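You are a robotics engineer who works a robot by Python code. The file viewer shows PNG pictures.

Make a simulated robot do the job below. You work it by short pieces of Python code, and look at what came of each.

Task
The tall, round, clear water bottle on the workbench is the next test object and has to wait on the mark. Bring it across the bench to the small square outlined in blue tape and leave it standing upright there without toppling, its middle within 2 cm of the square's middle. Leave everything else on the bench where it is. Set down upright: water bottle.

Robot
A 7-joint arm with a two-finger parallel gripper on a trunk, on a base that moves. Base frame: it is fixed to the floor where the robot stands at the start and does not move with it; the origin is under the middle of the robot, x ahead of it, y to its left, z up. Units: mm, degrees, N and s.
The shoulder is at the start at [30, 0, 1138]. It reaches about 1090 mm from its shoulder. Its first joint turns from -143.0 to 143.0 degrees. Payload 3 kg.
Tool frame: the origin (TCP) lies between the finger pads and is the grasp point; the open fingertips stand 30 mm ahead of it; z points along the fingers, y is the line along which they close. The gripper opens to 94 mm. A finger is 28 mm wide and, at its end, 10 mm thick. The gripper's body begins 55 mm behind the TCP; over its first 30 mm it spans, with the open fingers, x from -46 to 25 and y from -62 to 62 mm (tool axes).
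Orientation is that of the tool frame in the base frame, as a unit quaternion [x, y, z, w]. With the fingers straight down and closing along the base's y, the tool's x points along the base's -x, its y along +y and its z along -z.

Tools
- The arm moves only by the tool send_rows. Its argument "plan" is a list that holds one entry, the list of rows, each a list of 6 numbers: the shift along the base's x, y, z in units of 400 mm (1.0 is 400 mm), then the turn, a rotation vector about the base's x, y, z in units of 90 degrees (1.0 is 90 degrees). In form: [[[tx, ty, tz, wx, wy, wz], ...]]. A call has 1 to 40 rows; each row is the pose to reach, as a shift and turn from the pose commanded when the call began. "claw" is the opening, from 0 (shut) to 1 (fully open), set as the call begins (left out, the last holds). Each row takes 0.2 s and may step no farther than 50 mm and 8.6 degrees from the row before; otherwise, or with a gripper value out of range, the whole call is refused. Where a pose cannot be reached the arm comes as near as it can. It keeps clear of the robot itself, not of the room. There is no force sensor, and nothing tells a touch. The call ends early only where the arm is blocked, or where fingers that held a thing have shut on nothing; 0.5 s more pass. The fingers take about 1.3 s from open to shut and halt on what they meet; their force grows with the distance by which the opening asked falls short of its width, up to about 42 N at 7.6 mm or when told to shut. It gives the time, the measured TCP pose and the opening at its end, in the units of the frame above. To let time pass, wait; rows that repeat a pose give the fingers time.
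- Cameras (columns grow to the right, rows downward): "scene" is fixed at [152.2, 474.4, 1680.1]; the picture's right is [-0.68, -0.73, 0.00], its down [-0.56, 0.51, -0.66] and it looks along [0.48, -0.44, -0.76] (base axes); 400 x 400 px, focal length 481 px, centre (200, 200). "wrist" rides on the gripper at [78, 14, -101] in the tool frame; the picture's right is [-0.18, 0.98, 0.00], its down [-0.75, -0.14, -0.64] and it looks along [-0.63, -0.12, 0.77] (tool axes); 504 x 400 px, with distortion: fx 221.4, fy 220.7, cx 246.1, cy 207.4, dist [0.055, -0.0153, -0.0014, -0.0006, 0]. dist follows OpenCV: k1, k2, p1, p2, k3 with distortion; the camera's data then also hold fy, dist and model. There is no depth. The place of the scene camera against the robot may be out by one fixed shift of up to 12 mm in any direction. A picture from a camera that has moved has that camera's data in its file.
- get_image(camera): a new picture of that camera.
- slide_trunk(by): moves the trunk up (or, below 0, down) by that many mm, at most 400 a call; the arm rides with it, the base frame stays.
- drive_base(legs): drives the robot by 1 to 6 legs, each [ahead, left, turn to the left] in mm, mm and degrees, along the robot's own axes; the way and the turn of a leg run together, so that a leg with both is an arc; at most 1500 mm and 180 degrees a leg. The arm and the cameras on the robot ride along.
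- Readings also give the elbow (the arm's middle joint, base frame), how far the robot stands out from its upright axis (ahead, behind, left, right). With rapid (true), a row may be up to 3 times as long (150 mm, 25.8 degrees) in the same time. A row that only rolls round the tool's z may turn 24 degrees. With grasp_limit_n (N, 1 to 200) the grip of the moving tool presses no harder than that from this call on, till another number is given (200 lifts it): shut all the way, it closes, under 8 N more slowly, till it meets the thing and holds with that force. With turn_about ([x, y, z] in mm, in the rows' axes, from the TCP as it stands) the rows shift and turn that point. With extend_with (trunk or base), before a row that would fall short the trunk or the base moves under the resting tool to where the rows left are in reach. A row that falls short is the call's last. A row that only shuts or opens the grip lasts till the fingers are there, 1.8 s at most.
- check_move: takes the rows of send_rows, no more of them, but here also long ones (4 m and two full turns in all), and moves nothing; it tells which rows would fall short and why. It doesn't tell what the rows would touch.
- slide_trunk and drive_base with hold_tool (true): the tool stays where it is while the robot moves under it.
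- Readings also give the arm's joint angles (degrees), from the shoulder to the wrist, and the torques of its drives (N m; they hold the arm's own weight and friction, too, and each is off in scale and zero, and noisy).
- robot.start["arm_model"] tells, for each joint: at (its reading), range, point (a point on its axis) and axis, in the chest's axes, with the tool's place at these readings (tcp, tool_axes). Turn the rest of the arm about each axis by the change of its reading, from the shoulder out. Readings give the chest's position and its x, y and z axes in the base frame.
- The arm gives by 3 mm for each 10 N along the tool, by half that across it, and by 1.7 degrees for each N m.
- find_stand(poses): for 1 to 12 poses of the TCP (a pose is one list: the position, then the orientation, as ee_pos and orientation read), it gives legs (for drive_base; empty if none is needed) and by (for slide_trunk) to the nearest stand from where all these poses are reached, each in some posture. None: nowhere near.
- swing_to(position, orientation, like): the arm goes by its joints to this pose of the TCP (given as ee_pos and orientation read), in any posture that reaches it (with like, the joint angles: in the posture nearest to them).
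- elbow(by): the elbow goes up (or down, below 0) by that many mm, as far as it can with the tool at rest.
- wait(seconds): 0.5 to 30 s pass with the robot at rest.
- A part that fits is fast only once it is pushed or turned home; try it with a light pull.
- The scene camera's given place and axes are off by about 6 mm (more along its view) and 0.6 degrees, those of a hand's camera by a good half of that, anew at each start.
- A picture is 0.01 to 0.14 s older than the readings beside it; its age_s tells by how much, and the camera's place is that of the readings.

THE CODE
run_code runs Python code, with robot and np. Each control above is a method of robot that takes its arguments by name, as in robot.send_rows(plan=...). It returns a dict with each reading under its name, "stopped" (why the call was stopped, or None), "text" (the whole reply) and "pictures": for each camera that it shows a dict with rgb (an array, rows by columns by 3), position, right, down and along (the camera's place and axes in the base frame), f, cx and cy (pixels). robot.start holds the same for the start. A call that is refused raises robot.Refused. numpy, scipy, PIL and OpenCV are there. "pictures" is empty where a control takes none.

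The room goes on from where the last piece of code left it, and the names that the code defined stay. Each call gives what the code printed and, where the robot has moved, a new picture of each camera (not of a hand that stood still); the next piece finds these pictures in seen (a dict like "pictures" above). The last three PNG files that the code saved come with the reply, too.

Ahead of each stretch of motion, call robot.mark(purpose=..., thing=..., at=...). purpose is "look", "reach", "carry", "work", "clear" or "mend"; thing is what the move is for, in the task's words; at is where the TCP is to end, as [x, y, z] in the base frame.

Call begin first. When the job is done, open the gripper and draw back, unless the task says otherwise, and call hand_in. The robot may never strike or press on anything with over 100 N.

Request:
begin()

```text
The code runs in /workdir/runs/start0.
clock: 0.0
ee_pos: [524.4, -220.6, 1228.4]
orientation: [0.0, 1.0, -0.001, -0.001]
grip_width: 94.4
joint angles: [19.3, 11.3, 4.2, 19.2, -7.4, 23.1, -21.3]
joint torques: [0.52, -14.79, -1.53, -4.38, 0.01, 0.09, 0.02]
elbow: [336.3, -146.2, 1582.3]
trunk travel left (down, up): [-230.0, 160.0]
robot x, y, heading: [1.6, 0.2, -0.2]
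stands out: [590.0, 265.0, 240.0, 282.0]
chest position: [2.9, -0.9, 1221.8]
chest axes: [[1.0, 0.0, -0.0022], [0.0, 1.0, 0.0008], [0.0022, -0.0008, 1.0]]
at 0 s; pictures: scene, wrist
```

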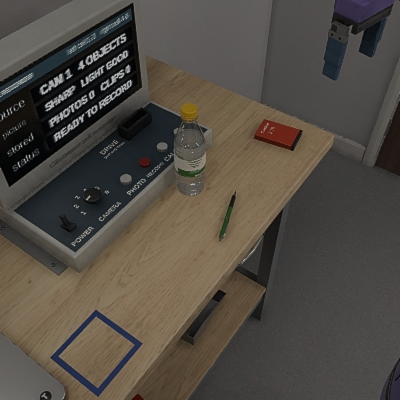

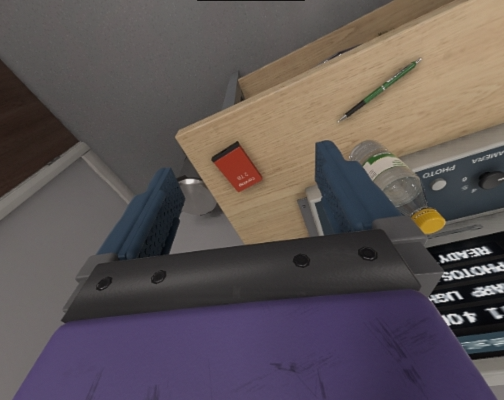

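```python
from PIL import Image
import cv2
s=robot.start
print({k:v for k,v in s.items() if k not in('pictures',)})
for c,p in s['pictures'].items():
    print(c,{k:v for k,v in p.items() if k!='rgb'})
    Image.fromarray(p['rgb']).resize((p['rgb'].shape[1]*3,p['rgb'].shape[0]*3),Image.BICUBIC).save(c+'.png')
```

```text
{'stopped': None, 'text': 'clock: 0.0\nee_pos: [524.4, -220.6, 1228.4]\norientation: [0.0, 1.0, -0.001, -0.001]\ngrip_width: 94.4\njoint angles: [19.3, 11.3, 4.2, 19.2, -7.4, 23.1, -21.3]\njoint torques: [0.52, -14.79, -1.53, -4.38, 0.01, 0.09, 0.02]\nelbow: [336.3, -146.2, 1582.3]\ntrunk travel left (down, up): [-230.0, 160.0]\nrobot x, y, heading: [1.6, 0.2, -0.2]\nstands out: [590.0, 265.0, 240.0, 282.0]\nchest position: [2.9, -0.9, 1221.8]\nchest axes: [[1.0, 0.0, -0.0022], [0.0, 1.0, 0.0008], [0.0022, -0.0008, 1.0]]', 'clock': 0.0, 'ee_pos': [524.4, -220.6, 1228.4], 'orientation': [0.0, 1.0, -0.001, -0.001], 'grip_width': 94.4, 'joint angles': [19.3, 11.3, 4.2, 19.2, -7.4, 23.1, -21.3], 'joint torques': [0.52, -14.79, -1.53, -4.38, 0.01, 0.09, 0.02], 'elbow': [336.3, -146.2, 1582.3], 'trunk travel left (down, up)': [-230.0, 160.0], 'robot x, y, heading': [1.6, 0.2, -0.2], 'stands out': [590.0, 265.0, 240.0, 282.0], 'chest position': [2.9, -0.9, 1221.8], 'chest axes': [[1.0, 0.0, -0.0022], [0.0, 1.0, 0.0008], [0.0022, -0.0008, 1.0]], 'arm_model': {'at': [19.28, 11.29, 4.19, 19.18, -7.41, 23.08, -21.34], 'range': [[-141.0, 141.0], [-24.0, 37.0], [-36.0, 36.0], [-17.0, 37.0], [-164.0, 164.0], [-39.0, 39.0], [-172.0, 172.0]], 'point': [[27.4, 0.9, -84.1], [64.3, -12.0, 130.8], [134.0, -41.7, 244.1], [334.7, -146.2, 359.4], [394.1, -169.4, 335.5], [518.3, -217.9, 204.4], [518.5, -218.0, 144.4]], 'axis': [[0.0022, -0.0008, -1.0], [0.9906, 2.8317, 0.0], [1.5701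, -0.5493, -1.1104], [1.6122, 3.6285, 0.4847], [0.8721, -0.3405, -0.3514], [1.0916, 2.7943, 0.0012], [0.0035, -0.0009, -1.0]], 'slides': [False, False, False, False, False, False, False], 'tcp': [519.0, -218.1, 9.4], 'tool_axes': [[-1.0, -0.0001, -0.0035], [-0.0001, 1.0, -0.0009], [0.0035, -0.0009, -1.0]]}}
scene {'position': array([ 152.2,  474.4, 1680.1]), 'right': array([-0.6781, -0.735 ,  0.    ]), 'down': array([-0.5551,  0.5121, -0.6555]), 'along': array([ 0.4818, -0.4444, -0.7552]), 'f': 481.0, 'cx': 200.0, 'cy': 200.0, 'age_s': 0.098}
wrist {'position': array([ 446.2, -203.9, 1328.4]), 'right': array([ 0.1855,  0.9826, -0.    ]), 'down': array([ 0.7537, -0.1423,  0.6416]), 'along': array([ 0.6305, -0.1191, -0.767 ]), 'f': 221.4, 'cx': 246.1, 'cy': 207.4, 'fy': 220.7, 'dist': array([ 0.055 , -0.0153, -0.0014, -0.0006,  0.    ]), 'model': 'radial', 'age_s': 0.098}
at 0 s; pictures: scene.png, wrist.png
```

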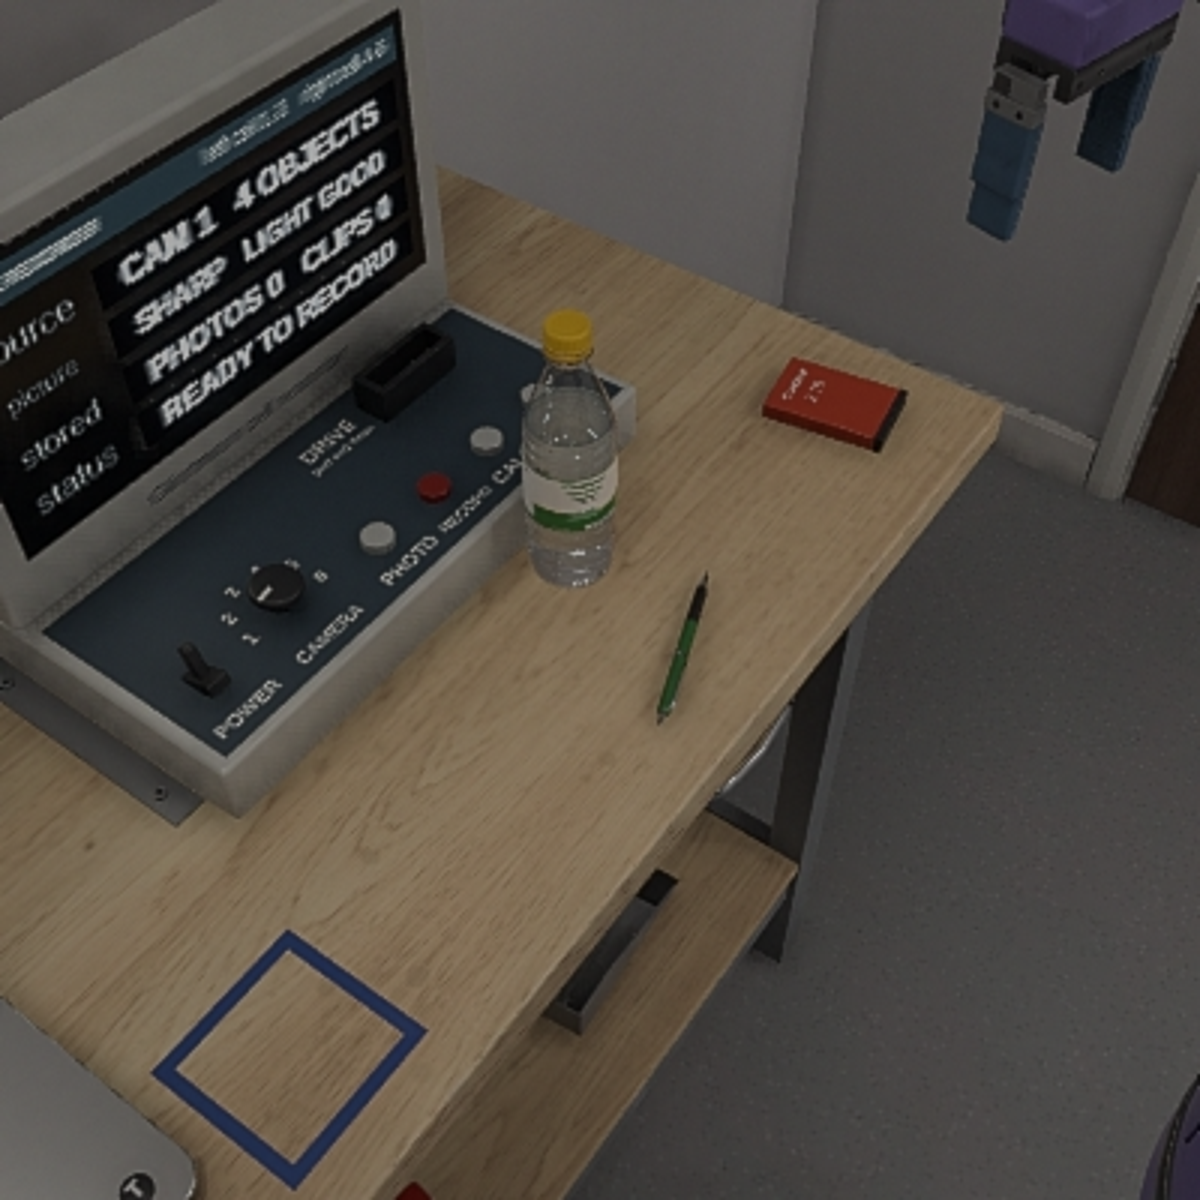

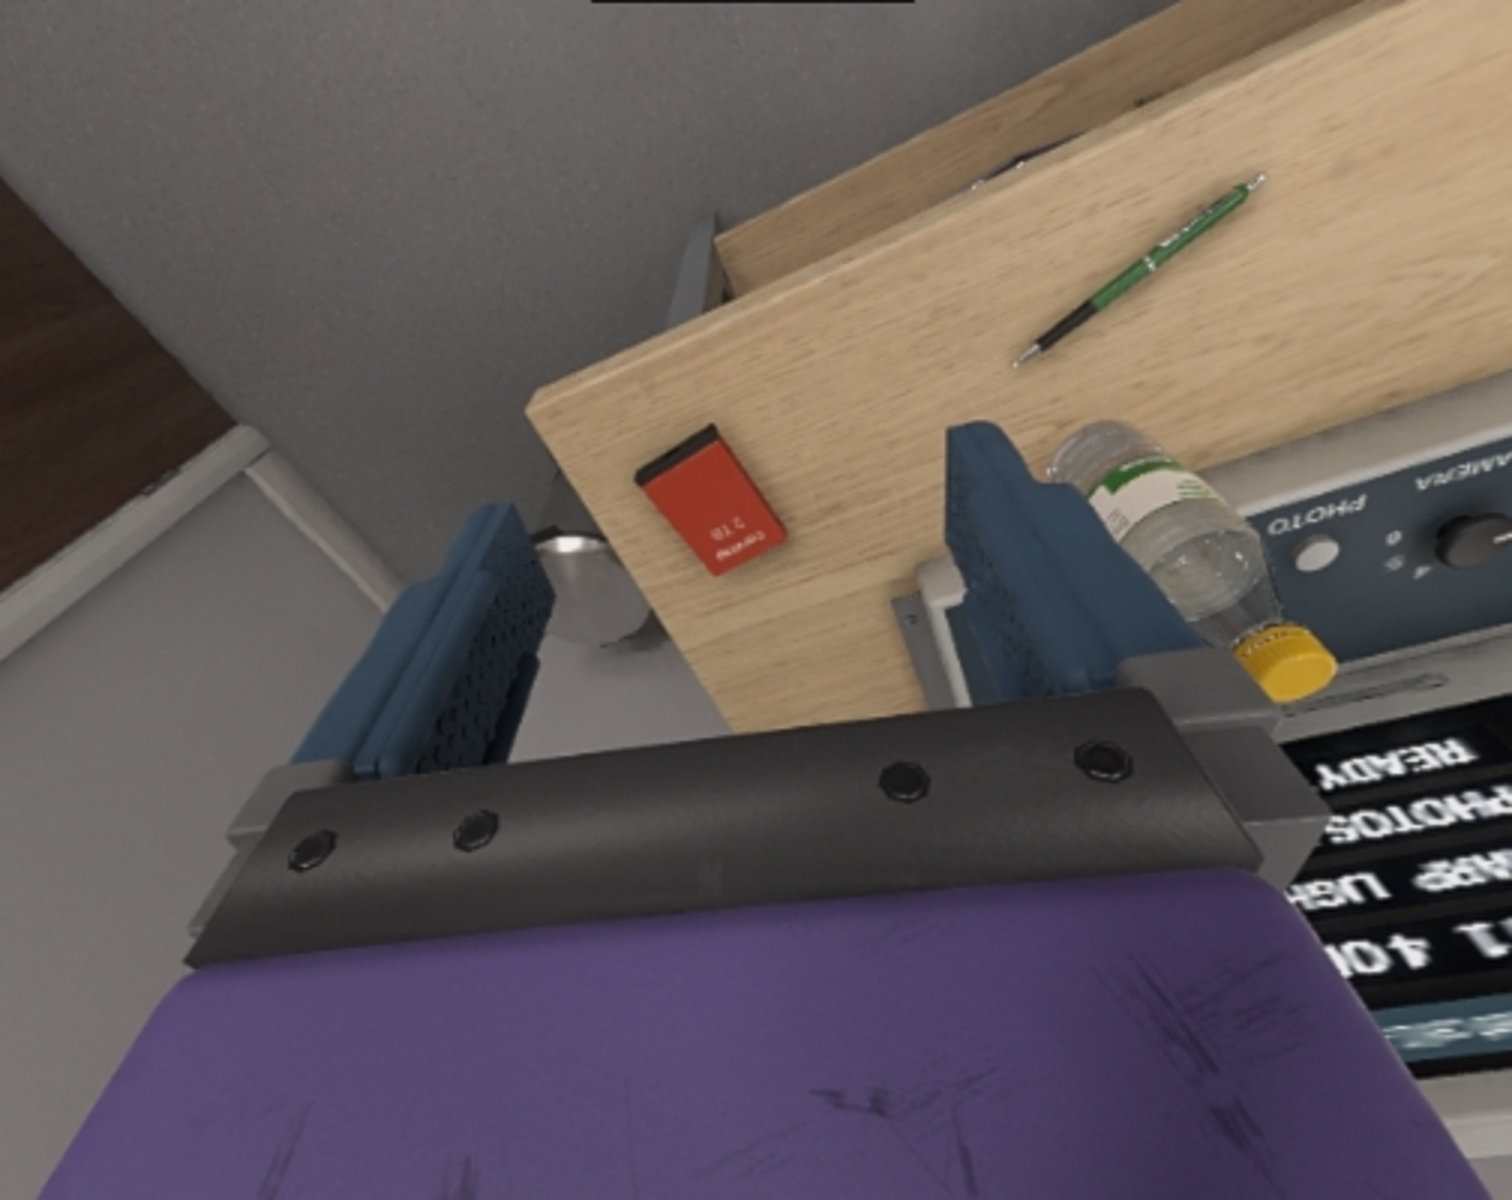

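```python
def ray(p,u,v):
    if 'dist' in p:
        K=np.array([[p['f'],0,p['cx']],[0,p['fy'],p['cy']],[0,0,1]])
        x,y=cv2.undistortPointsIter(np.array([[[u,v]]],float),K,np.array(p['dist']),None,None,(3,100,1e-9))[0,0]
    else:
        x,y=(u-p['cx'])/p['f'],(v-p['cy'])/p['f']
    d=x*np.array(p['right'])+y*np.array(p['down'])+np.array(p['along'])
    return np.array(p['position'],float),d/np.linalg.norm(d)
def proj(p,X):
    d=np.array(X,float)-p['position']
    c=np.array([d@p['right'],d@p['down'],d@p['along']])
    if 'dist' in p:
        K=np.array([[p['f'],0,p['cx']],[0,p['fy'],p['cy']],[0,0,1]])
        return cv2.projectPoints(c[None],np.zeros(3),np.zeros(3),K,np.array(p['dist']))[0][0,0]
    return np.array([p['cx']+p['f']*c[0]/c[2],p['cy']+p['f']*c[1]/c[2]])
def tri(rs):
    A=np.zeros((3,3));b=np.zeros(3)
    for o,d in rs:
        M=np.eye(3)-np.outer(d,d);A+=M;b+=M@o
    X=np.linalg.solve(A,b)
    return X,[float(np.linalg.norm(np.cross(X-o,d))) for o,d in rs]
def onz(r,z):
    o,d=r;return o+d*(z-o[2])/d[2]
S0=s['pictures']['scene'];W0=s['pictures']['wrist']
pairs={'cap top':((568,324),(1297,672)),'pen tip':((708,571),(1015,366)),'pen end':((659,724),(1264,177)),'corner':((1001,408),(528,410)),
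'red a':((793,358),(718,575)),'red b':((764,405),(786,539)),'red c':((907,392),(637,473)),'red d':((879,443),(713,427))}
for k,(a,b) in pairs.items():
    X,e=tri([ray(S0,a[0]/3,a[1]/3),ray(W0,b[0]/3,b[1]/3)]);print(k,X.round(1),np.round(e,1))
def crop(p,box,k,name):
    im=Image.fromarray(p['rgb']).crop(box);im.resize((im.width*k,im.height*k),Image.BICUBIC).save(name)
crop(S0,(150,90,240,210),10,'a.png');crop(W0,(330,125,460,245),9,'b.png');crop(S0,(40,295,160,400),9,'c.png')
```

```text
cap top [ 6.9770e+02 -1.1000e+00  1.1114e+03] [0.8 0.8]
pen tip [620.6 -61.7 900.2] [3.2 3.2]
pen end [547.9  58.7 896.2] [2.9 2.9]
corner [ 594.6 -379.5  884.1] [4.5 4.5]
red a [ 732.8 -274.7  913.3] [4.2 4.2]
red b [ 713.6 -219.4  907.6] [4.5 4.5]
red c [ 642.3 -312.8  909.7] [2.8 2.8]
red d [ 622.3 -255.3  903.5] [2.9 2.9]
at 0 s; pictures: a.png, b.png, c.png
```

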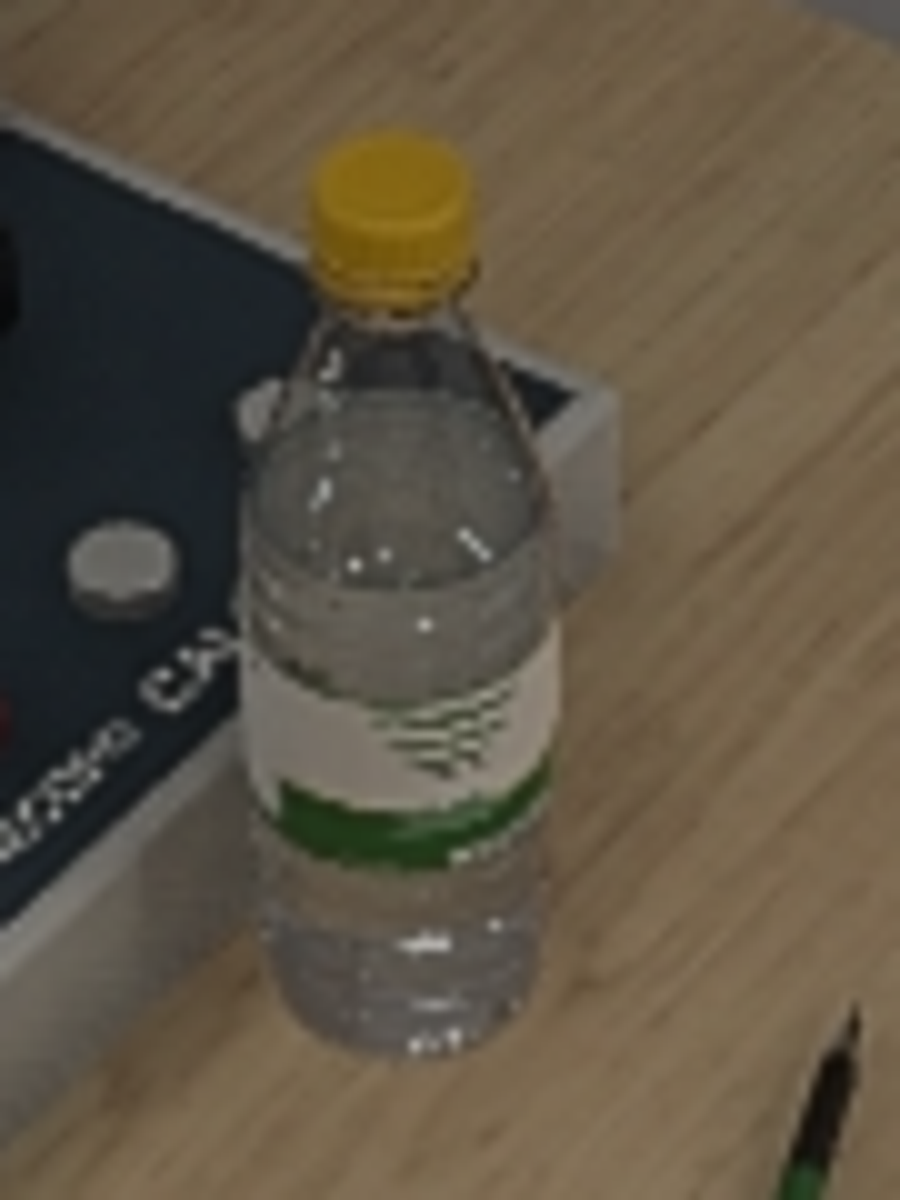

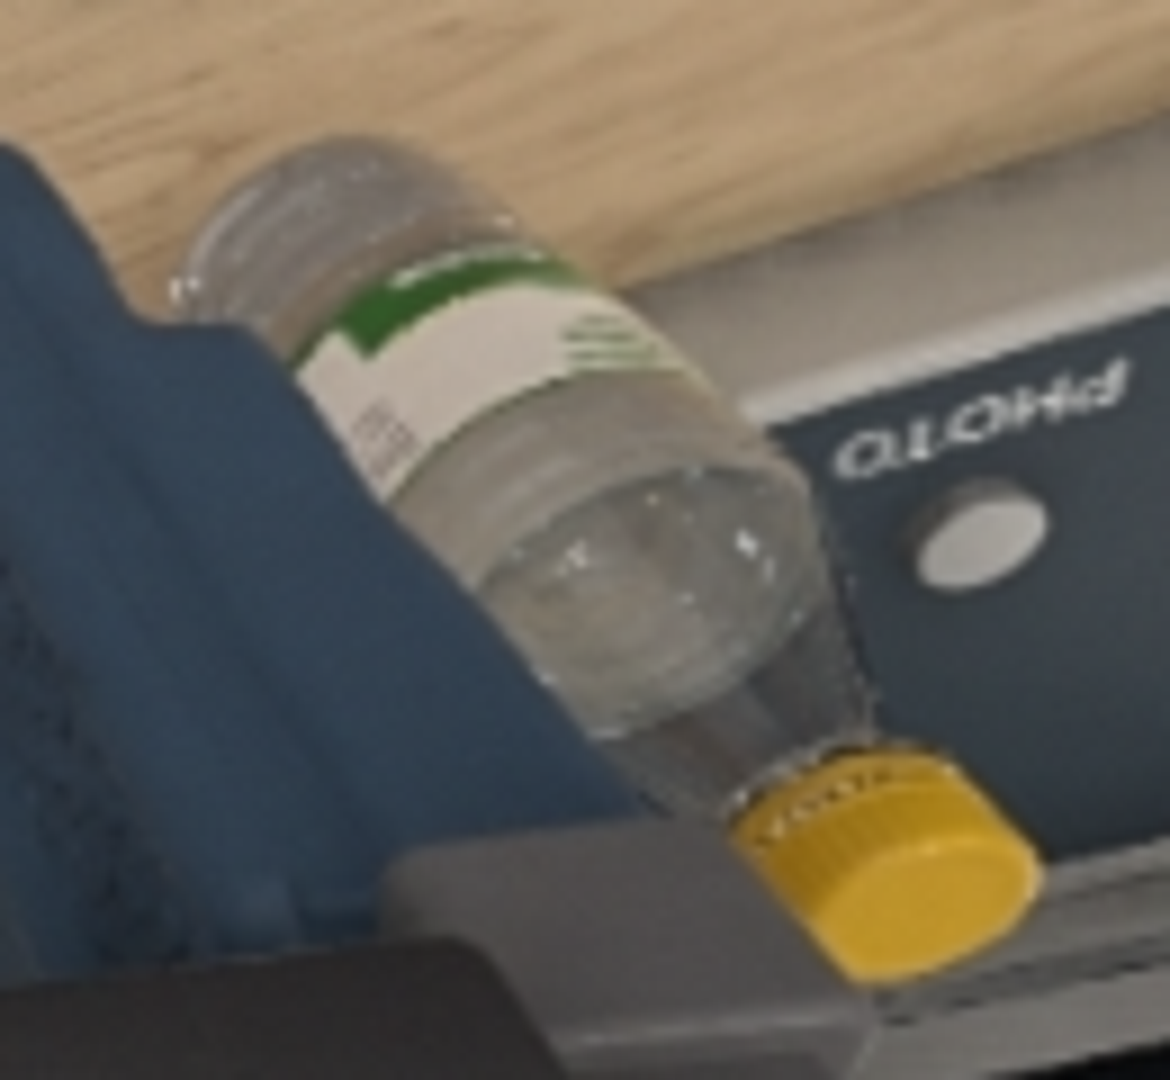

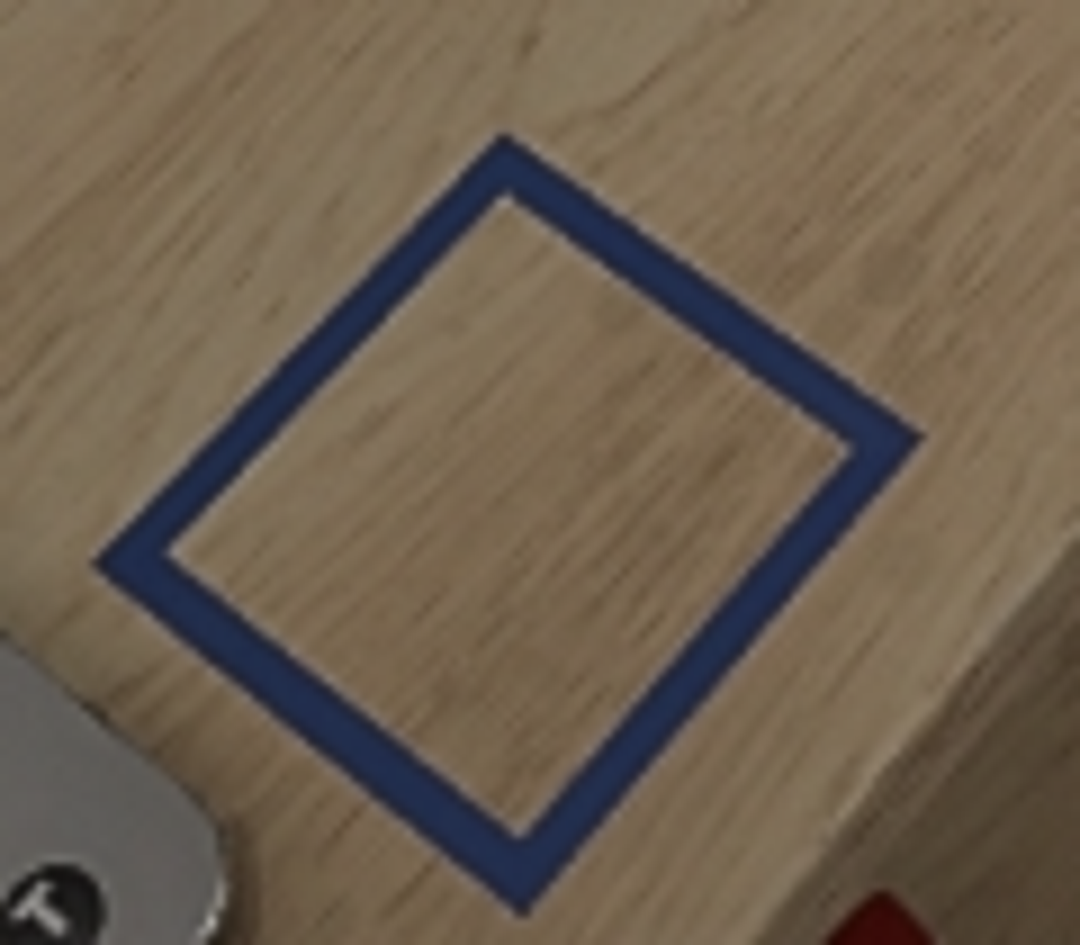

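```python
np.set_printoptions(suppress=True,precision=1)
sq=[(40+505/9,295+131/9),(40+925/9,295+436/9),(40+523/9,295+918/9),(40+92/9,295+563/9)]
for z in (885,895,905):
    P=np.array([onz(ray(S0,*q),z) for q in sq]);print(z,P.mean(0),[np.linalg.norm(P[i]-P[i-1]).round(1) for i in range(4)]);print(P)
z=895
for k,q in {'console fl bottom':(238,816),'console front mid':(480,597),'bench edge1':(1001,408),'edge2':(385,1185),'scale':(195,1160),'scale2':(0,995),'bottle base front':(572,587),'bottle base ctr':(571,555)}.items():
    print(k,onz(ray(S0,q[0]/3,q[1]/3),z))
for k,(a,b) in {'photo':((377,535),(1318,554)),'knob':((277,582),(1482,540)),'console fr top':((634,388),(918,585))}.items():
    X,e=tri([ray(S0,a[0]/3,a[1]/3),ray(W0,b[0]/3,b[1]/3)]);print(k,X.round(1),np.round(e,1))
for zz in range(890,1130,20): print(zz,(proj(S0,[697.7,-1,zz])-[150,90])*10,(proj(W0,[697.7,-1,zz])-[330,125])*9)
# fingertips
for y in (-52,52): print(proj(S0,np.array(s['ee_pos'])+[0,y,-30])*3,proj(W0,np.array(s['ee_pos'])+[0,y,-30])*3)
```

```text
885 [527.5 369.4 885. ] [np.float64(111.6), np.float64(111.4), np.float64(111.8), np.float64(112.0)]
[[593.3 325.8 885. ]
 [484.2 303.6 885. ]
 [461.4 413.1 885. ]
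 [571.2 435.2 885. ]]
895 [522.8 370.7 895. ] [np.float64(110.2), np.float64(110.0), np.float64(110.4), np.float64(110.6)]
[[587.8 327.7 895. ]
 [480.  305.7 895. ]
 [457.5 413.8 895. ]
 [565.9 435.7 895. ]]
905 [518.1 372.1 905. ] [np.float64(108.8), np.float64(108.6), np.float64(109.0), np.float64(109.2)]
[[582.2 329.6 905. ]
 [475.8 307.9 905. ]
 [453.6 414.6 905. ]
 [560.7 436.2 905. ]]
console fl bottom [675.5 305.7 895. ]
console front mid [713.9  74.1 895. ]
bench edge1 [ 583.8 -368.1  895. ]
edge2 [427.3 376.5 895. ]
scale [507.3 443.8 895. ]
scale2 [666.1 475.6 895. ]
bottle base front [676.   18.9 895. ]
bottle base ctr [700.1  -1.7 895. ]
photo [763.9 121.1 956.4] [1.3 1.3]
knob [761.6 202.1 969.7] [0.2 0.2]
console fr top [ 762.9 -128.4  937.6] [4.7 4.7]
890 [408.  972.7] [303.7 223.1]
910 [406.7 911.1] [339.8 262.4]
930 [405.3 847.8] [378.4 304.4]
950 [403.9 782.5] [420.  349.5]
970 [402.5 715.4] [464.8 398. ]
990 [401.  646.2] [513.2 450.3]
1010 [399.5 574.9] [565.8 506.9]
1030 [397.9 501.3] [623.1 568.4]
1050 [396.3 425.4] [685.8 635.4]
1070 [394.6 347. ] [754.5 708.8]
1090 [392.9 266.1] [830.4 789.6]
1110 [391.1 182.5] [914.5 878.9]
[1089.2  149.2] [512.7 559.8]
[983.4 216.8] [965.8 486.1]
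at 0 s; pictures: none, as the robot has not moved
```

```python
from scipy.spatial.transform import Rotation as R, Slerp
def ori(az,a):
    az,a=np.radians([az,a])
    z=np.array([np.cos(az)*np.cos(a),np.sin(az)*np.cos(a),-np.sin(a)])
    y=np.array([-np.sin(az),np.cos(az),0]);x=np.cross(y,z)
    return R.from_matrix(np.c_[x,y,z])
def rows(poses,p0,r0):
    return [list(map(float,np.r_[(np.array(p)-p0)/400,(r*r0.inv()).as_rotvec(degrees=True)/90])) for p,r in poses]
p0=np.array(s['ee_pos']);r0=R.from_quat(s['orientation'])
B=np.array([698,-1,1012.]);Q=np.array([523,371,1012.])
for a in (15,20,25):
    rg=ori(5,a);rp=ori(30,a)
    ps=[(B-110*rg.apply([0,0,1]),rg),(B,rg),(B+[-20,0,50],rg),((B+Q)/2+[-20,0,60],ori(18,a)),(Q+[0,0,40],rp),(Q,rp),(Q-110*rp.apply([0,0,1]),rp)]
    r=robot.check_move(plan=[rows(ps,p0,r0)]);print(a,r['text']);print({k:v for k,v in r.items() if k!='text'})
```

```text
15 would fall short: row 7 (row 7: joint 4 at its end (1 is at the shoulder); short by 46.0 mm and 0.0 degrees; the last pose is in reach with the trunk moved by 50.0 mm; with extend_with the robot looks for a place from which the rows are in reach)
{'stopped': None, 'would fall short': 'row 7 (row 7: joint 4 at its end (1 is at the shoulder); short by 46.0 mm and 0.0 degrees; the last pose is in reach with the trunk moved by 50.0 mm; with extend_with the robot looks for a place from which the rows are in reach)', 'pictures': {}}
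20 would fall short: row 7 (row 7: joint 4 at its end (1 is at the shoulder); short by 44.0 mm and 0.0 degrees; the last pose is in reach with the trunk moved by 100.0 mm; with extend_with the robot looks for a place from which the rows are in reach)
{'stopped': None, 'would fall short': 'row 7 (row 7: joint 4 at its end (1 is at the shoulder); short by 44.0 mm and 0.0 degrees; the last pose is in reach with the trunk moved by 100.0 mm; with extend_with the robot looks for a place from which the rows are in reach)', 'pictures': {}}
25 would fall short: row 7 (row 7: joint 4 at its end (1 is at the shoulder); short by 36.0 mm and 0.0 degrees; the last pose is in reach with the trunk moved by 100.0 mm; with extend_with the robot looks for a place from which the rows are in reach)
{'stopped': None, 'would fall short': 'row 7 (row 7: joint 4 at its end (1 is at the shoulder); short by 36.0 mm and 0.0 degrees; the last pose is in reach with the trunk moved by 100.0 mm; with extend_with the robot looks for a place from which the rows are in reach)', 'pictures': {}}
at 0 s; pictures: scene, wrist
```

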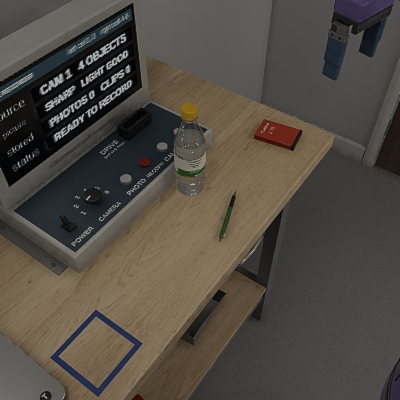

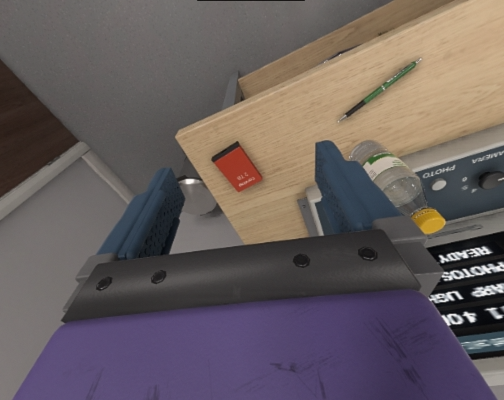

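```python
for a in (20,25):
  for azp in (10,30,50,60,70):
    for up in (0,60):
        rg=ori(10,a);rp=ori(azp,a)
        ps=[(B-110*rg.apply([0,0,1]),rg),(B,rg),(B+[-20,0,50],rg),((B+Q)/2+[-20,0,60],ori((10+azp)/2,a)),(Q+[0,0,40],rp),(Q,rp),(Q-60*rp.apply([0,0,1])+[0,0,up/2],rp),(Q-120*rp.apply([0,0,1])+[0,0,up],rp),(Q-120*rp.apply([0,0,1])+[0,0,200],rp)]
        r=robot.check_move(plan=[rows(ps,p0,r0)]);print(a,azp,up,r['text'][:170])
```

```text
20 10 0 every row is in reach
20 10 60 every row is in reach
20 30 0 would fall short: row 8, 9 (row 8: joint 4 at its end (1 is at the shoulder); short by 56.0 mm and 0.0 degrees; the last pose is in reach with the trunk moved by -150.0 m
20 30 60 would fall short: row 7, 8, 9 (row 7: joint 4 at its end (1 is at the shoulder); short by 6.0 mm and 0.0 degrees; the last pose is in reach with the trunk moved by -150.0
20 50 0 would fall short: row 8, 9 (row 8: joint 4 at its end (1 is at the shoulder); short by 28.0 mm and 0.0 degrees; the last pose is in reach with the trunk moved by -150.0 m
20 50 60 would fall short: row 8, 9 (row 8: joint 4 at its end (1 is at the shoulder); short by 56.0 mm and 0.0 degrees; the last pose is in reach with the trunk moved by -150.0 m
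20 60 0 would fall short: row 9 (row 9: joint 4 at its end (1 is at the shoulder); short by 146.0 mm and 0.0 degrees; the last pose is in reach with the trunk moved by -50.0 mm; 
20 60 60 would fall short: row 9 (row 9: joint 4 at its end (1 is at the shoulder); short by 139.0 mm and 1.0 degrees; the last pose is in reach with the trunk moved by -50.0 mm; 
20 70 0 every row is in reach
20 70 60 every row is in reach
25 10 0 every row is in reach
25 10 60 every row is in reach
25 30 0 would fall short: row 8, 9 (row 8: joint 4 at its end (1 is at the shoulder); short by 48.0 mm and 0.0 degrees; the last pose is in reach with the trunk moved by -100.0 m
25 30 60 would fall short: row 8, 9 (row 8: joint 4 at its end (1 is at the shoulder); short by 73.0 mm and 0.0 degrees; the last pose is in reach with the trunk moved by -100.0 m
25 50 0 would fall short: row 8, 9 (row 8: joint 4 at its end (1 is at the shoulder); short by 27.0 mm and 0.0 degrees; the last pose is in reach with the trunk moved by -100.0 m
25 50 60 would fall short: row 8, 9 (row 8: joint 4 at its end (1 is at the shoulder); short by 53.0 mm and 0.0 degrees; the last pose is in reach with the trunk moved by -100.0 m
25 60 0 would fall short: row 9 (row 9: joint 4 at its end (1 is at the shoulder); short by 112.0 mm and 1.0 degrees; another posture of the arm reaches the last pose; with exten
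25 60 60 every row is in reach
25 70 0 every row is in reach
25 70 60 every row is in reach
at 0 s; pictures: scene, wrist
```

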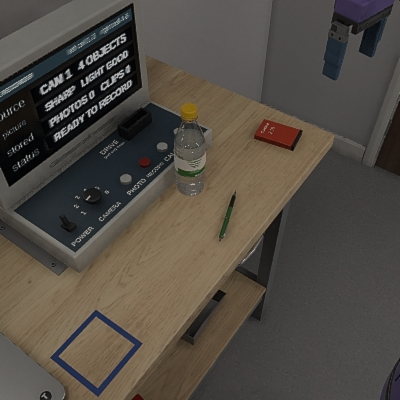

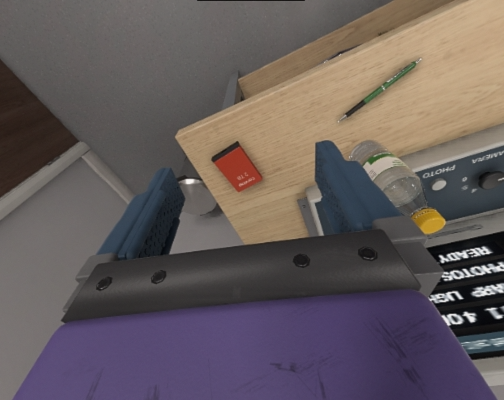

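```python
am=s['arm_model'];Cp=np.array(s['chest position']);Ca=np.array(s['chest axes']).T
def fk(q):
    Rm=np.eye(3);t=np.zeros(3);pts=[]
    for i in range(7):
        ax=np.array(am['axis'][i]);pt=np.array(am['point'][i])
        pts.append(Cp+Ca@(Rm@pt+t))
        Ri=R.from_rotvec(ax*np.radians(q[i]-am['at'][i])).as_matrix()
        t=t+Rm@(pt-Ri@pt);Rm=Rm@Ri
    return Cp+Ca@(Rm@np.array(am['tcp'])+t),R.from_matrix(Ca@Rm@np.array(am['tool_axes']).T),pts
sc=np.linalg.norm(am['axis'],axis=1)
def ik(q,p,r):
    q=np.array(q,float)
    def err(q):
        pp,rr,_=fk(q);return np.r_[p-pp,300*(r*rr.inv()).as_rotvec()]
    for _ in range(20):
        e=err(q)
        if np.linalg.norm(e)<.05:break
        J=np.array([(e-err(q+np.eye(7)[i]*1e-3/sc[i]))/1e-3 for i in range(7)]).T
        q+=J.T@np.linalg.solve(J@J.T+1e-3*np.eye(6),e)/sc
    return q
print(fk(s['joint angles'])[0],sc)
rg=ori(10,20);zg=rg.apply([0,0,1])
way=[(p0,r0),(B-110*zg,rg),(B,rg),(B+[-20,0,50],rg),(Q+[0,0,40],rg),(Q,rg),(Q-120*zg,rg)]
q=np.array(s['joint angles'])
for (pa,ra),(pb,rb) in zip(way,way[1:]):
    sl=Slerp([0,1],R.concatenate([ra,rb]))
    for i,t in enumerate(np.linspace(0,1,13)[1:]):
        q=ik(q,pa+(pb-pa)*t,sl(t))
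        if i%4==3: print(q,fk(q)[2][3],fk(q)[2][5])
    print()
```

```text
[ 521.2 -218.8 1229.3] [1. 3. 2. 4. 1. 3. 1.]
[ 14.5  11.9   8.9  24.3  -3.7   8.7 -27.6] [ 343.2 -156.7 1563.2] [ 471.7 -161.8 1347.9]
[  0.3  14.3  29.1  25.7 -20.1  -2.6 -42.2] [ 331.3 -195.3 1454.7] [ 431.8 -106.  1243.1]
[-26.3  16.8  44.9  21.4 -67.  -10.3 -11.9] [ 331.  -104.9 1346. ] [ 415.7  -50.7 1116.3]

[-34.9  19.2  41.3  18.1 -65.8 -10.6   4.6] [ 359.8  -45.2 1337.9] [ 449.7  -44.8 1103.7]
[-38.6  22.8  35.5  15.4 -60.3 -10.6  18.9] [ 382.5    6.  1316.2] [ 483.6  -38.8 1091.2]
[-37.1  25.9  28.8  13.1 -54.4  -9.8  28.9] [ 398.    36.2 1288. ] [ 517.5  -32.8 1078.6]

[-37.9  24.   31.6  14.1 -57.8  -9.7  25.1] [ 394.    25.3 1309.4] [ 510.9  -32.8 1095.3]
[-37.9  22.   34.2  15.  -61.   -9.4  20.4] [ 388.1   10.4 1330. ] [ 504.2  -32.8 1112. ]
[-37.2  19.8  36.8  16.  -63.9  -8.8  14.7] [ 380.    -8.5 1348.8] [ 497.5  -32.8 1128.7]

[-52.7  15.8  47.3  16.5 -50.7  -8.3 -14.4] [ 337.5   29.2 1342.8] [ 445.9   91.2 1125.3]
[-71.4  15.   51.2  15.  -32.1  -9.4 -29.8] [ 301.   107.8 1328.6] [ 394.2  215.2 1122. ]
[-93.5  18.9  47.8  11.8   0.8  -9.  -36.3] [ 243.9  215.8 1313.4] [ 342.5  339.2 1118.7]

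[-94.5  20.6  46.5  11.6   4.4  -8.7 -33.3] [ 240.6  224.5 1303.7] [ 342.5  339.2 1105.4]
[-95.   22.3  45.   11.4   8.   -8.5 -30.5] [ 238.2  232.3 1293.4] [ 342.5  339.2 1092. ]
[-95.2  24.   43.3  11.3  11.7  -8.4 -28.1] [ 236.6  239.2 1282.8] [ 342.5  339.2 1078.7]

[-98.4  19.4  50.3  12.3  -1.9 -10.5 -32.3] [ 224.6  215.8 1298.9] [ 305.5  332.7 1092.4]
[-94.6  14.5  56.4  14.4 -16.7 -13.7 -40. ] [ 226.8  179.2 1304.9] [ 268.5  326.1 1106.1]
[-87.5  12.3  60.6  17.9 -26.2 -17.2 -48.6] [ 232.   141.1 1295.9] [ 231.5  319.6 1119.7]
at 0 s; pictures: none, as the robot has not moved
```

```python
def ease(n):
    t=np.arange(1,n+1)/n;return 3*t**2-2*t**3
def line(pa,ra,pb,rb,n):
    sl=Slerp([0,1],R.concatenate([ra,rb]));return [(pa+(pb-pa)*t,sl(min(t,1))) for t in ease(n)]
cmd=[p0.copy(),r0]
def go(ps,**k):
    global cmd
    pl=[rows(ps,*cmd)]
    c=robot.check_move(plan=pl)['text']
    if 'every row' not in c:
        print('NOT MOVED',c);return None
    r=robot.send_rows(plan=pl,**k);print(r['text']);cmd=[np.array(ps[-1][0]),ps[-1][1]];return r
pre=B-110*zg
robot.mark(purpose='reach',thing='water bottle',at=[float(v) for v in B])
r1=go(line(p0,r0,pre,rg,15),claw=1.0)
print(pre,rg.as_quat().round(3).tolist())
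```

```text
clock: 4.1
ee_pos: [595.8, -17.3, 1050.6]
orientation: [-0.07, 0.816, 0.05, 0.571]
grip_width: 94.4
joint angles: [12.0, 18.8, 18.9, 35.6, -39.5, -24.1, -32.8]
joint torques: [0.89, -11.73, -0.47, -0.04, -1.04, -0.78, 0.02]
elbow: [350.8, -171.3, 1332.2]
joints allow a turn about the tool's z of: [220.0, -210.0]
trunk travel left (down, up): [-230.0, 160.0]
robot x, y, heading: [1.6, 0.2, -0.2]
stands out: [638.0, 265.0, 241.0, 259.0]
chest position: [2.8, -0.4, 1221.8]
chest axes: [[1.0, 0.0, -0.0022], [0.0, 1.0, 0.0004], [0.0022, -0.0004, 1.0]]
[ 596.2  -18.9 1049.6] [-0.071, 0.816, 0.05, 0.571]
at 4 s; pictures: scene, wrist
```

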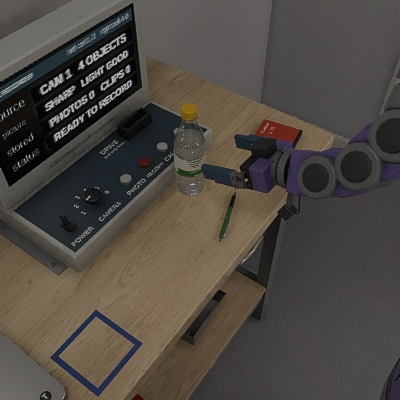

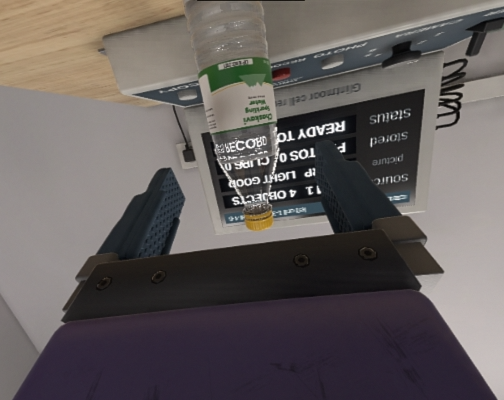

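```python
S1=seen['scene'];W1=seen['wrist']
from PIL import ImageDraw
def overlay(p,box,k,name,c,prof):
    im=Image.fromarray(p['rgb']).crop(box);im=im.resize((im.width*k,im.height*k),Image.BICUBIC);d=ImageDraw.Draw(im)
    for z,r in prof:
        for t in np.linspace(0,2*np.pi,40):
            u=(proj(p,[c[0]+r*np.cos(t),c[1]+r*np.sin(t),z])-box[:2])*k
            d.ellipse([u[0]-1.5,u[1]-1.5,u[0]+1.5,u[1]+1.5],fill='red')
    im.save(name)
overlay(W1,(140,0,360,250),5,'a.png',B,[(930,32),(970,32),(1012,32),(1040,32),(1111,15)])
crop(S1,(160,90,340,250),6,'b.png')
print({k:v for k,v in W1.items() if k!='rgb'})
```

```text
{'position': array([ 472.2,  -23.2, 1011.9]), 'right': array([-0.1,  1. ,  0.2]), 'down': array([-0.3, -0.2,  0.9]), 'along': array([0.9, 0. , 0.3]), 'f': 221.4, 'cx': 246.1, 'cy': 207.4, 'fy': 220.7, 'dist': array([ 0.1, -0. , -0. , -0. ,  0. ]), 'model': 'radial', 'age_s': 0.094}
at 4 s; pictures: a.png, b.png
```

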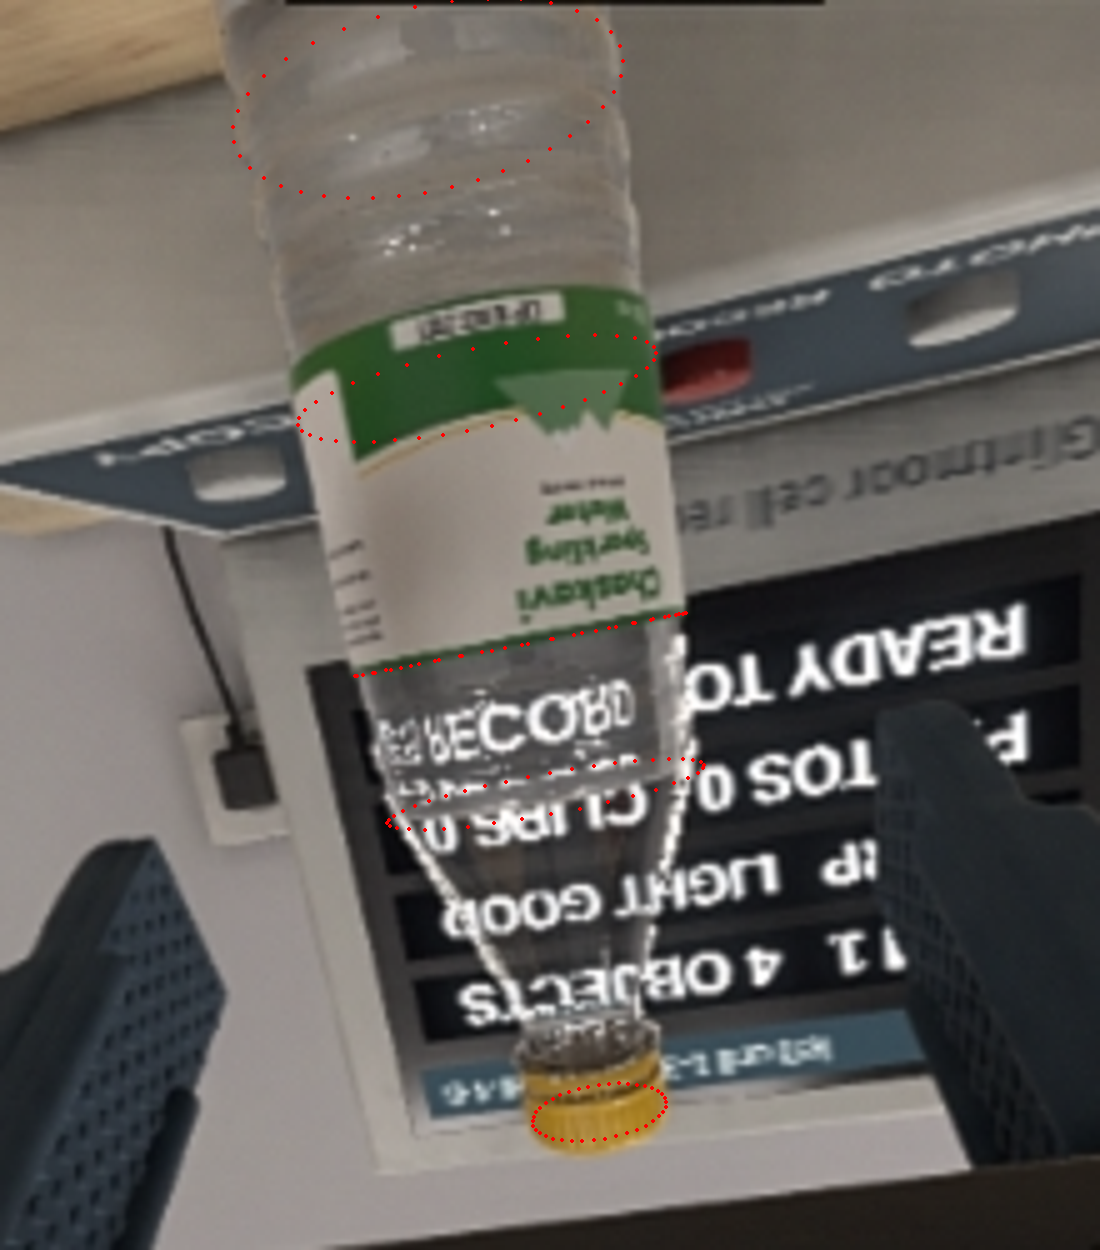

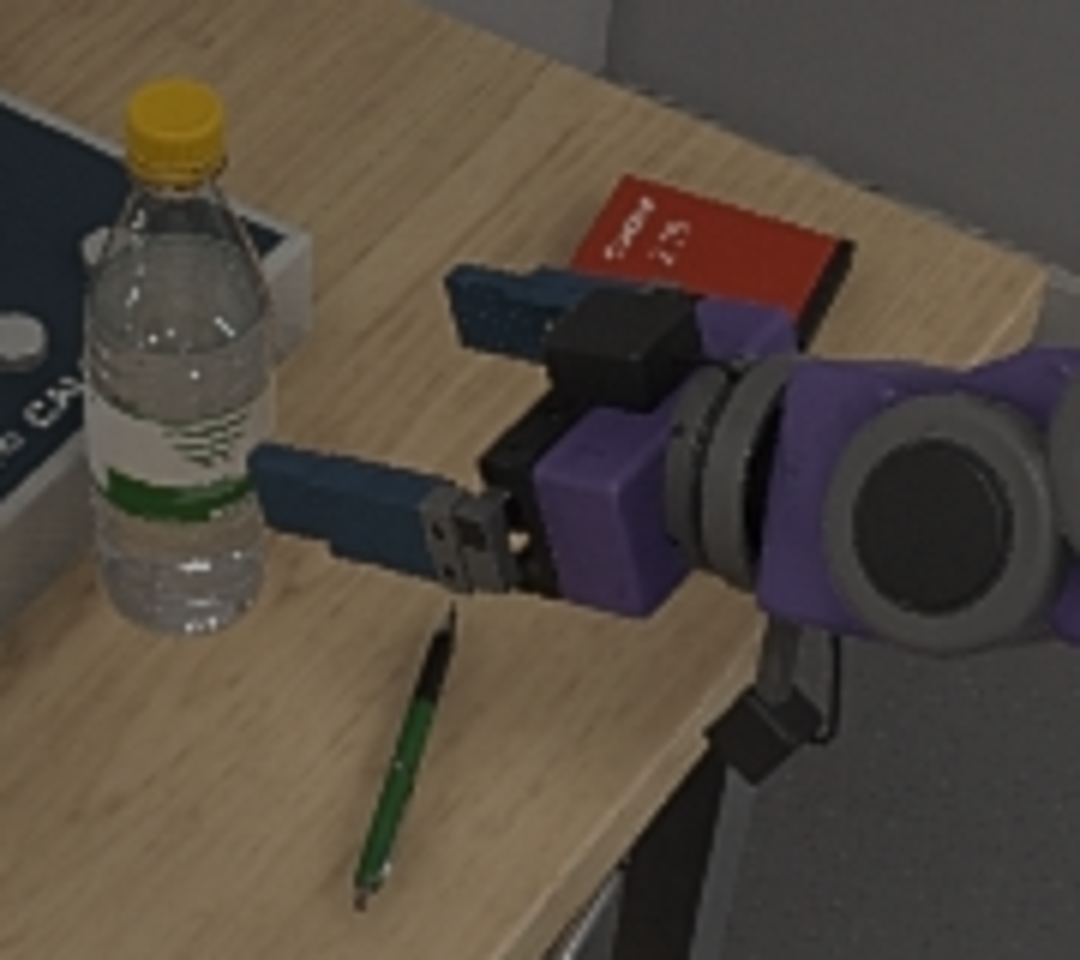

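```python
G=np.array([697,-2.5,1004.])
robot.mark(purpose='reach',thing='water bottle',at=G.tolist())
r2=go(line(cmd[0],rg,G,rg,7))
if r2 and not r2['stopped'] and np.linalg.norm(np.array(r2['ee_pos'])-G)<5:
    r3=go([(G,rg)],claw=0.0,grasp_limit_n=22)
```

```text
clock: 6.0
ee_pos: [694.4, -0.9, 1005.0]
orientation: [-0.071, 0.817, 0.05, 0.57]
grip_width: 94.4
joint angles: [-7.7, 21.9, 22.9, 27.7, -38.1, -20.4, -16.4]
joint torques: [0.26, -15.05, -1.75, -2.03, -0.38, -0.86, -0.03]
elbow: [413.5, -102.5, 1298.0]
joints allow a turn about the tool's z of: [190.0, -200.0]
trunk travel left (down, up): [-230.0, 160.0]
robot x, y, heading: [1.7, 0.2, -0.2]
stands out: [737.0, 265.0, 242.0, 235.0]
chest position: [3.9, 0.6, 1222.2]
chest axes: [[1.0, 0.0, -0.0026], [0.0, 1.0, -0.0002], [0.0026, 0.0002, 1.0]]
clock: 8.3
ee_pos: [694.9, -1.2, 1004.5]
orientation: [-0.071, 0.816, 0.049, 0.572]
grip_width: 65.7
joint angles: [-7.7, 21.9, 22.9, 27.7, -38.1, -20.4, -16.4]
joint torques: [0.99, -18.2, -2.32, -5.31, -0.66, -2.54, 0.02]
elbow: [416.9, -101.0, 1296.3]
joints allow a turn about the tool's z of: [190.0, -200.0]
trunk travel left (down, up): [-230.0, 160.0]
robot x, y, heading: [1.6, 0.2, -0.2]
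stands out: [736.0, 265.0, 242.0, 235.0]
chest position: [4.2, 0.6, 1222.2]
chest axes: [[1.0, 0.0, -0.0029], [0.0, 1.0, -0.0001], [0.0029, 0.0001, 1.0]]
at 8 s; pictures: scene, wrist
```

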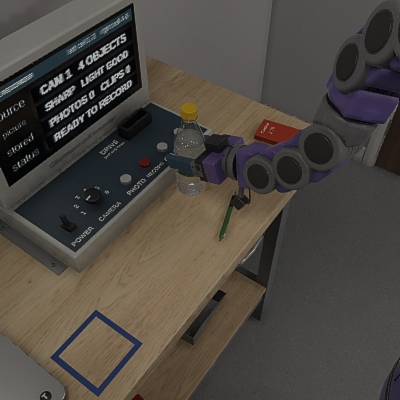

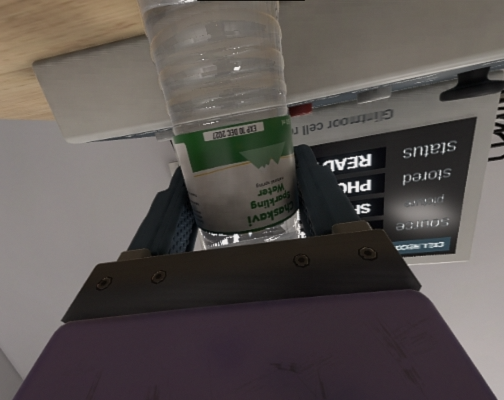

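```python
S2=seen['scene'];W2=seen['wrist']
def cap(p,box=None):
    h=cv2.cvtColor(p['rgb'],cv2.COLOR_RGB2HSV);m=((h[...,0]>15)&(h[...,0]<32)&(h[...,1]>170)&(h[...,2]>60)).astype(np.uint8)
    n,l,st,c=cv2.connectedComponentsWithStats(m);i=1+np.argmax(st[1:,4]);return c[i].round(2).tolist(),st[i]
print(cap(S0),cap(S2))
from scipy.special import comb
def bez(P,n):
    P=np.array(P,float);m=len(P)-1;t=np.linspace(0,1,600)[:,None]
    C=sum(comb(m,i)*t**i*(1-t)**(m-i)*P[i] for i in range(m+1))
    L=np.r_[0,np.cumsum(np.linalg.norm(np.diff(C,axis=0),axis=1))]
    return [np.array([np.interp(e*L[-1],L,C[:,k]) for k in range(3)]) for e in ease(n)]
Qp=np.array([521.5,370,1004.])
path=bez([G,G+[-8,-1,55],G+[-45,10,75],Qp+[0,-30,70],Qp+[0,0,60],Qp+[0,0,16]],22)
print(np.array(path))
ps=[(p,rg) for p in path]+[(Qp,rg)]+line(Qp,rg,Qp-115*zg,rg,6)
print(robot.check_move(plan=[rows(ps,*cmd)])['text'])
crop(S2,(150,90,290,220),7,'a.png')
```

```text
([188.63, 111.15], array([181, 104,  16,  17, 209], dtype=int32)) ([188.55, 110.75], array([181, 103,  16,  16, 206], dtype=int32))
[[ 696.6   -2.5 1006.7]
 [ 694.9   -2.3 1014.5]
 [ 690.6    0.  1026.1]
 [ 682.5    8.2 1038.3]
 [ 671.9   22.9 1047.7]
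 [ 660.    42.1 1054.5]
 [ 647.5   64.5 1059.4]
 [ 634.7   89.5 1062.9]
 [ 621.7  116.2 1065.4]
 [ 608.7  144.2 1067. ]
 [ 595.9  172.8 1067.7]
 [ 583.5  201.7 1067.8]
 [ 571.7  230.2 1067.1]
 [ 560.6  257.8 1065.7]
 [ 550.4  284.1 1063.5]
 [ 541.3  308.4 1060.3]
 [ 533.5  330.3 1056. ]
 [ 527.4  348.8 1050. ]
 [ 523.2  362.5 1041.3]
 [ 521.7  368.8 1030.7]
 [ 521.5  369.9 1022.8]
 [ 521.5  370.  1020. ]]
every row is in reach
at 8 s; pictures: scene, wrist, a.png
```

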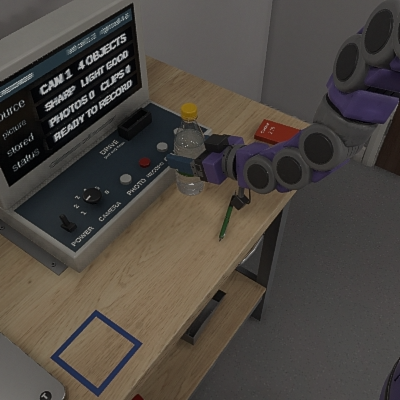

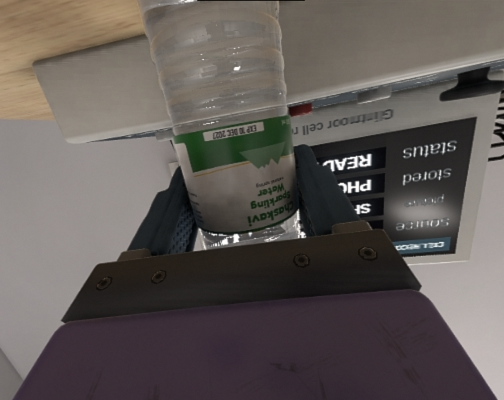

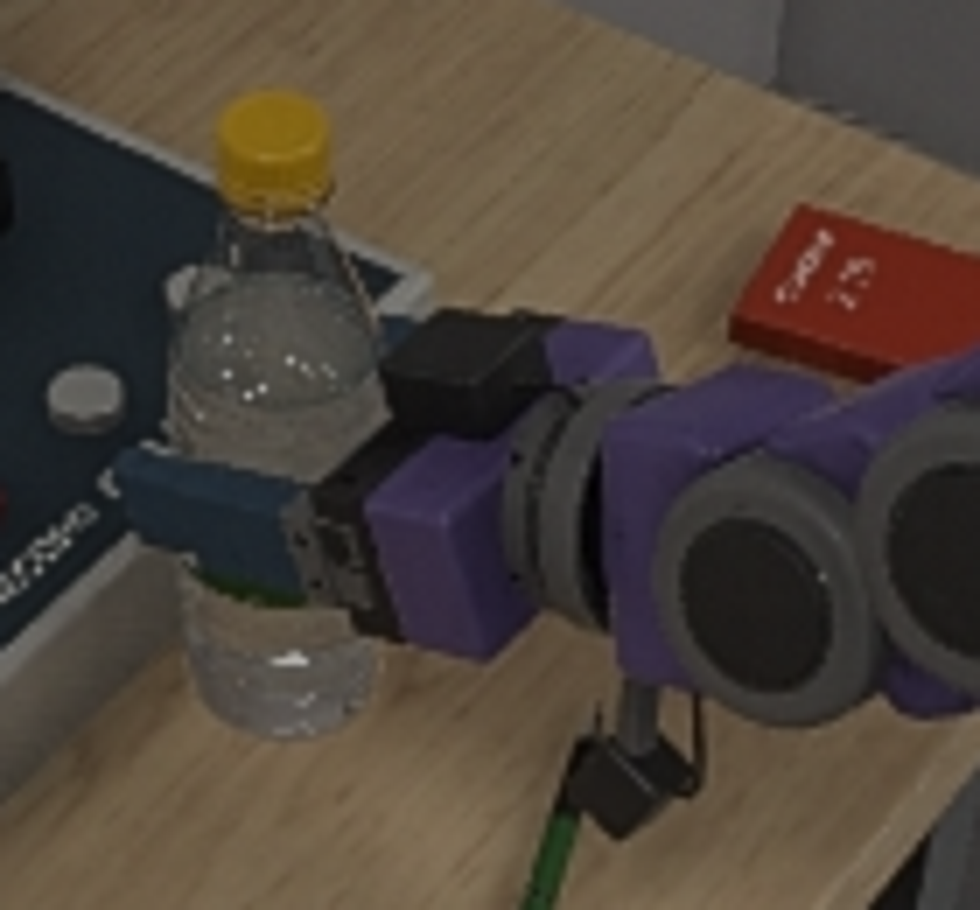

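```python
robot.mark(purpose='carry',thing='water bottle',at=Qp.tolist())
r4=go([(p,rg) for p in path])
```

```text
clock: 13.7
ee_pos: [521.9, 371.4, 1019.7]
orientation: [-0.073, 0.817, 0.05, 0.57]
grip_width: 65.7
joint angles: [-66.5, 19.8, 27.5, 29.7, 13.2, -28.0, -23.2]
joint torques: [0.19, -18.23, -4.0, -5.96, -1.32, -3.37, 0.06]
elbow: [315.2, 244.4, 1316.0]
joints allow a turn about the tool's z of: [200.0, -180.0]
trunk travel left (down, up): [-230.0, 160.0]
robot x, y, heading: [1.6, 0.2, -0.2]
stands out: [561.0, 265.0, 420.0, 235.0]
chest position: [3.2, 3.4, 1223.1]
chest axes: [[1.0, 0.0, -0.0023], [0.0, 1.0, -0.0034], [0.0023, 0.0034, 1.0]]
at 14 s; pictures: scene, wrist
```

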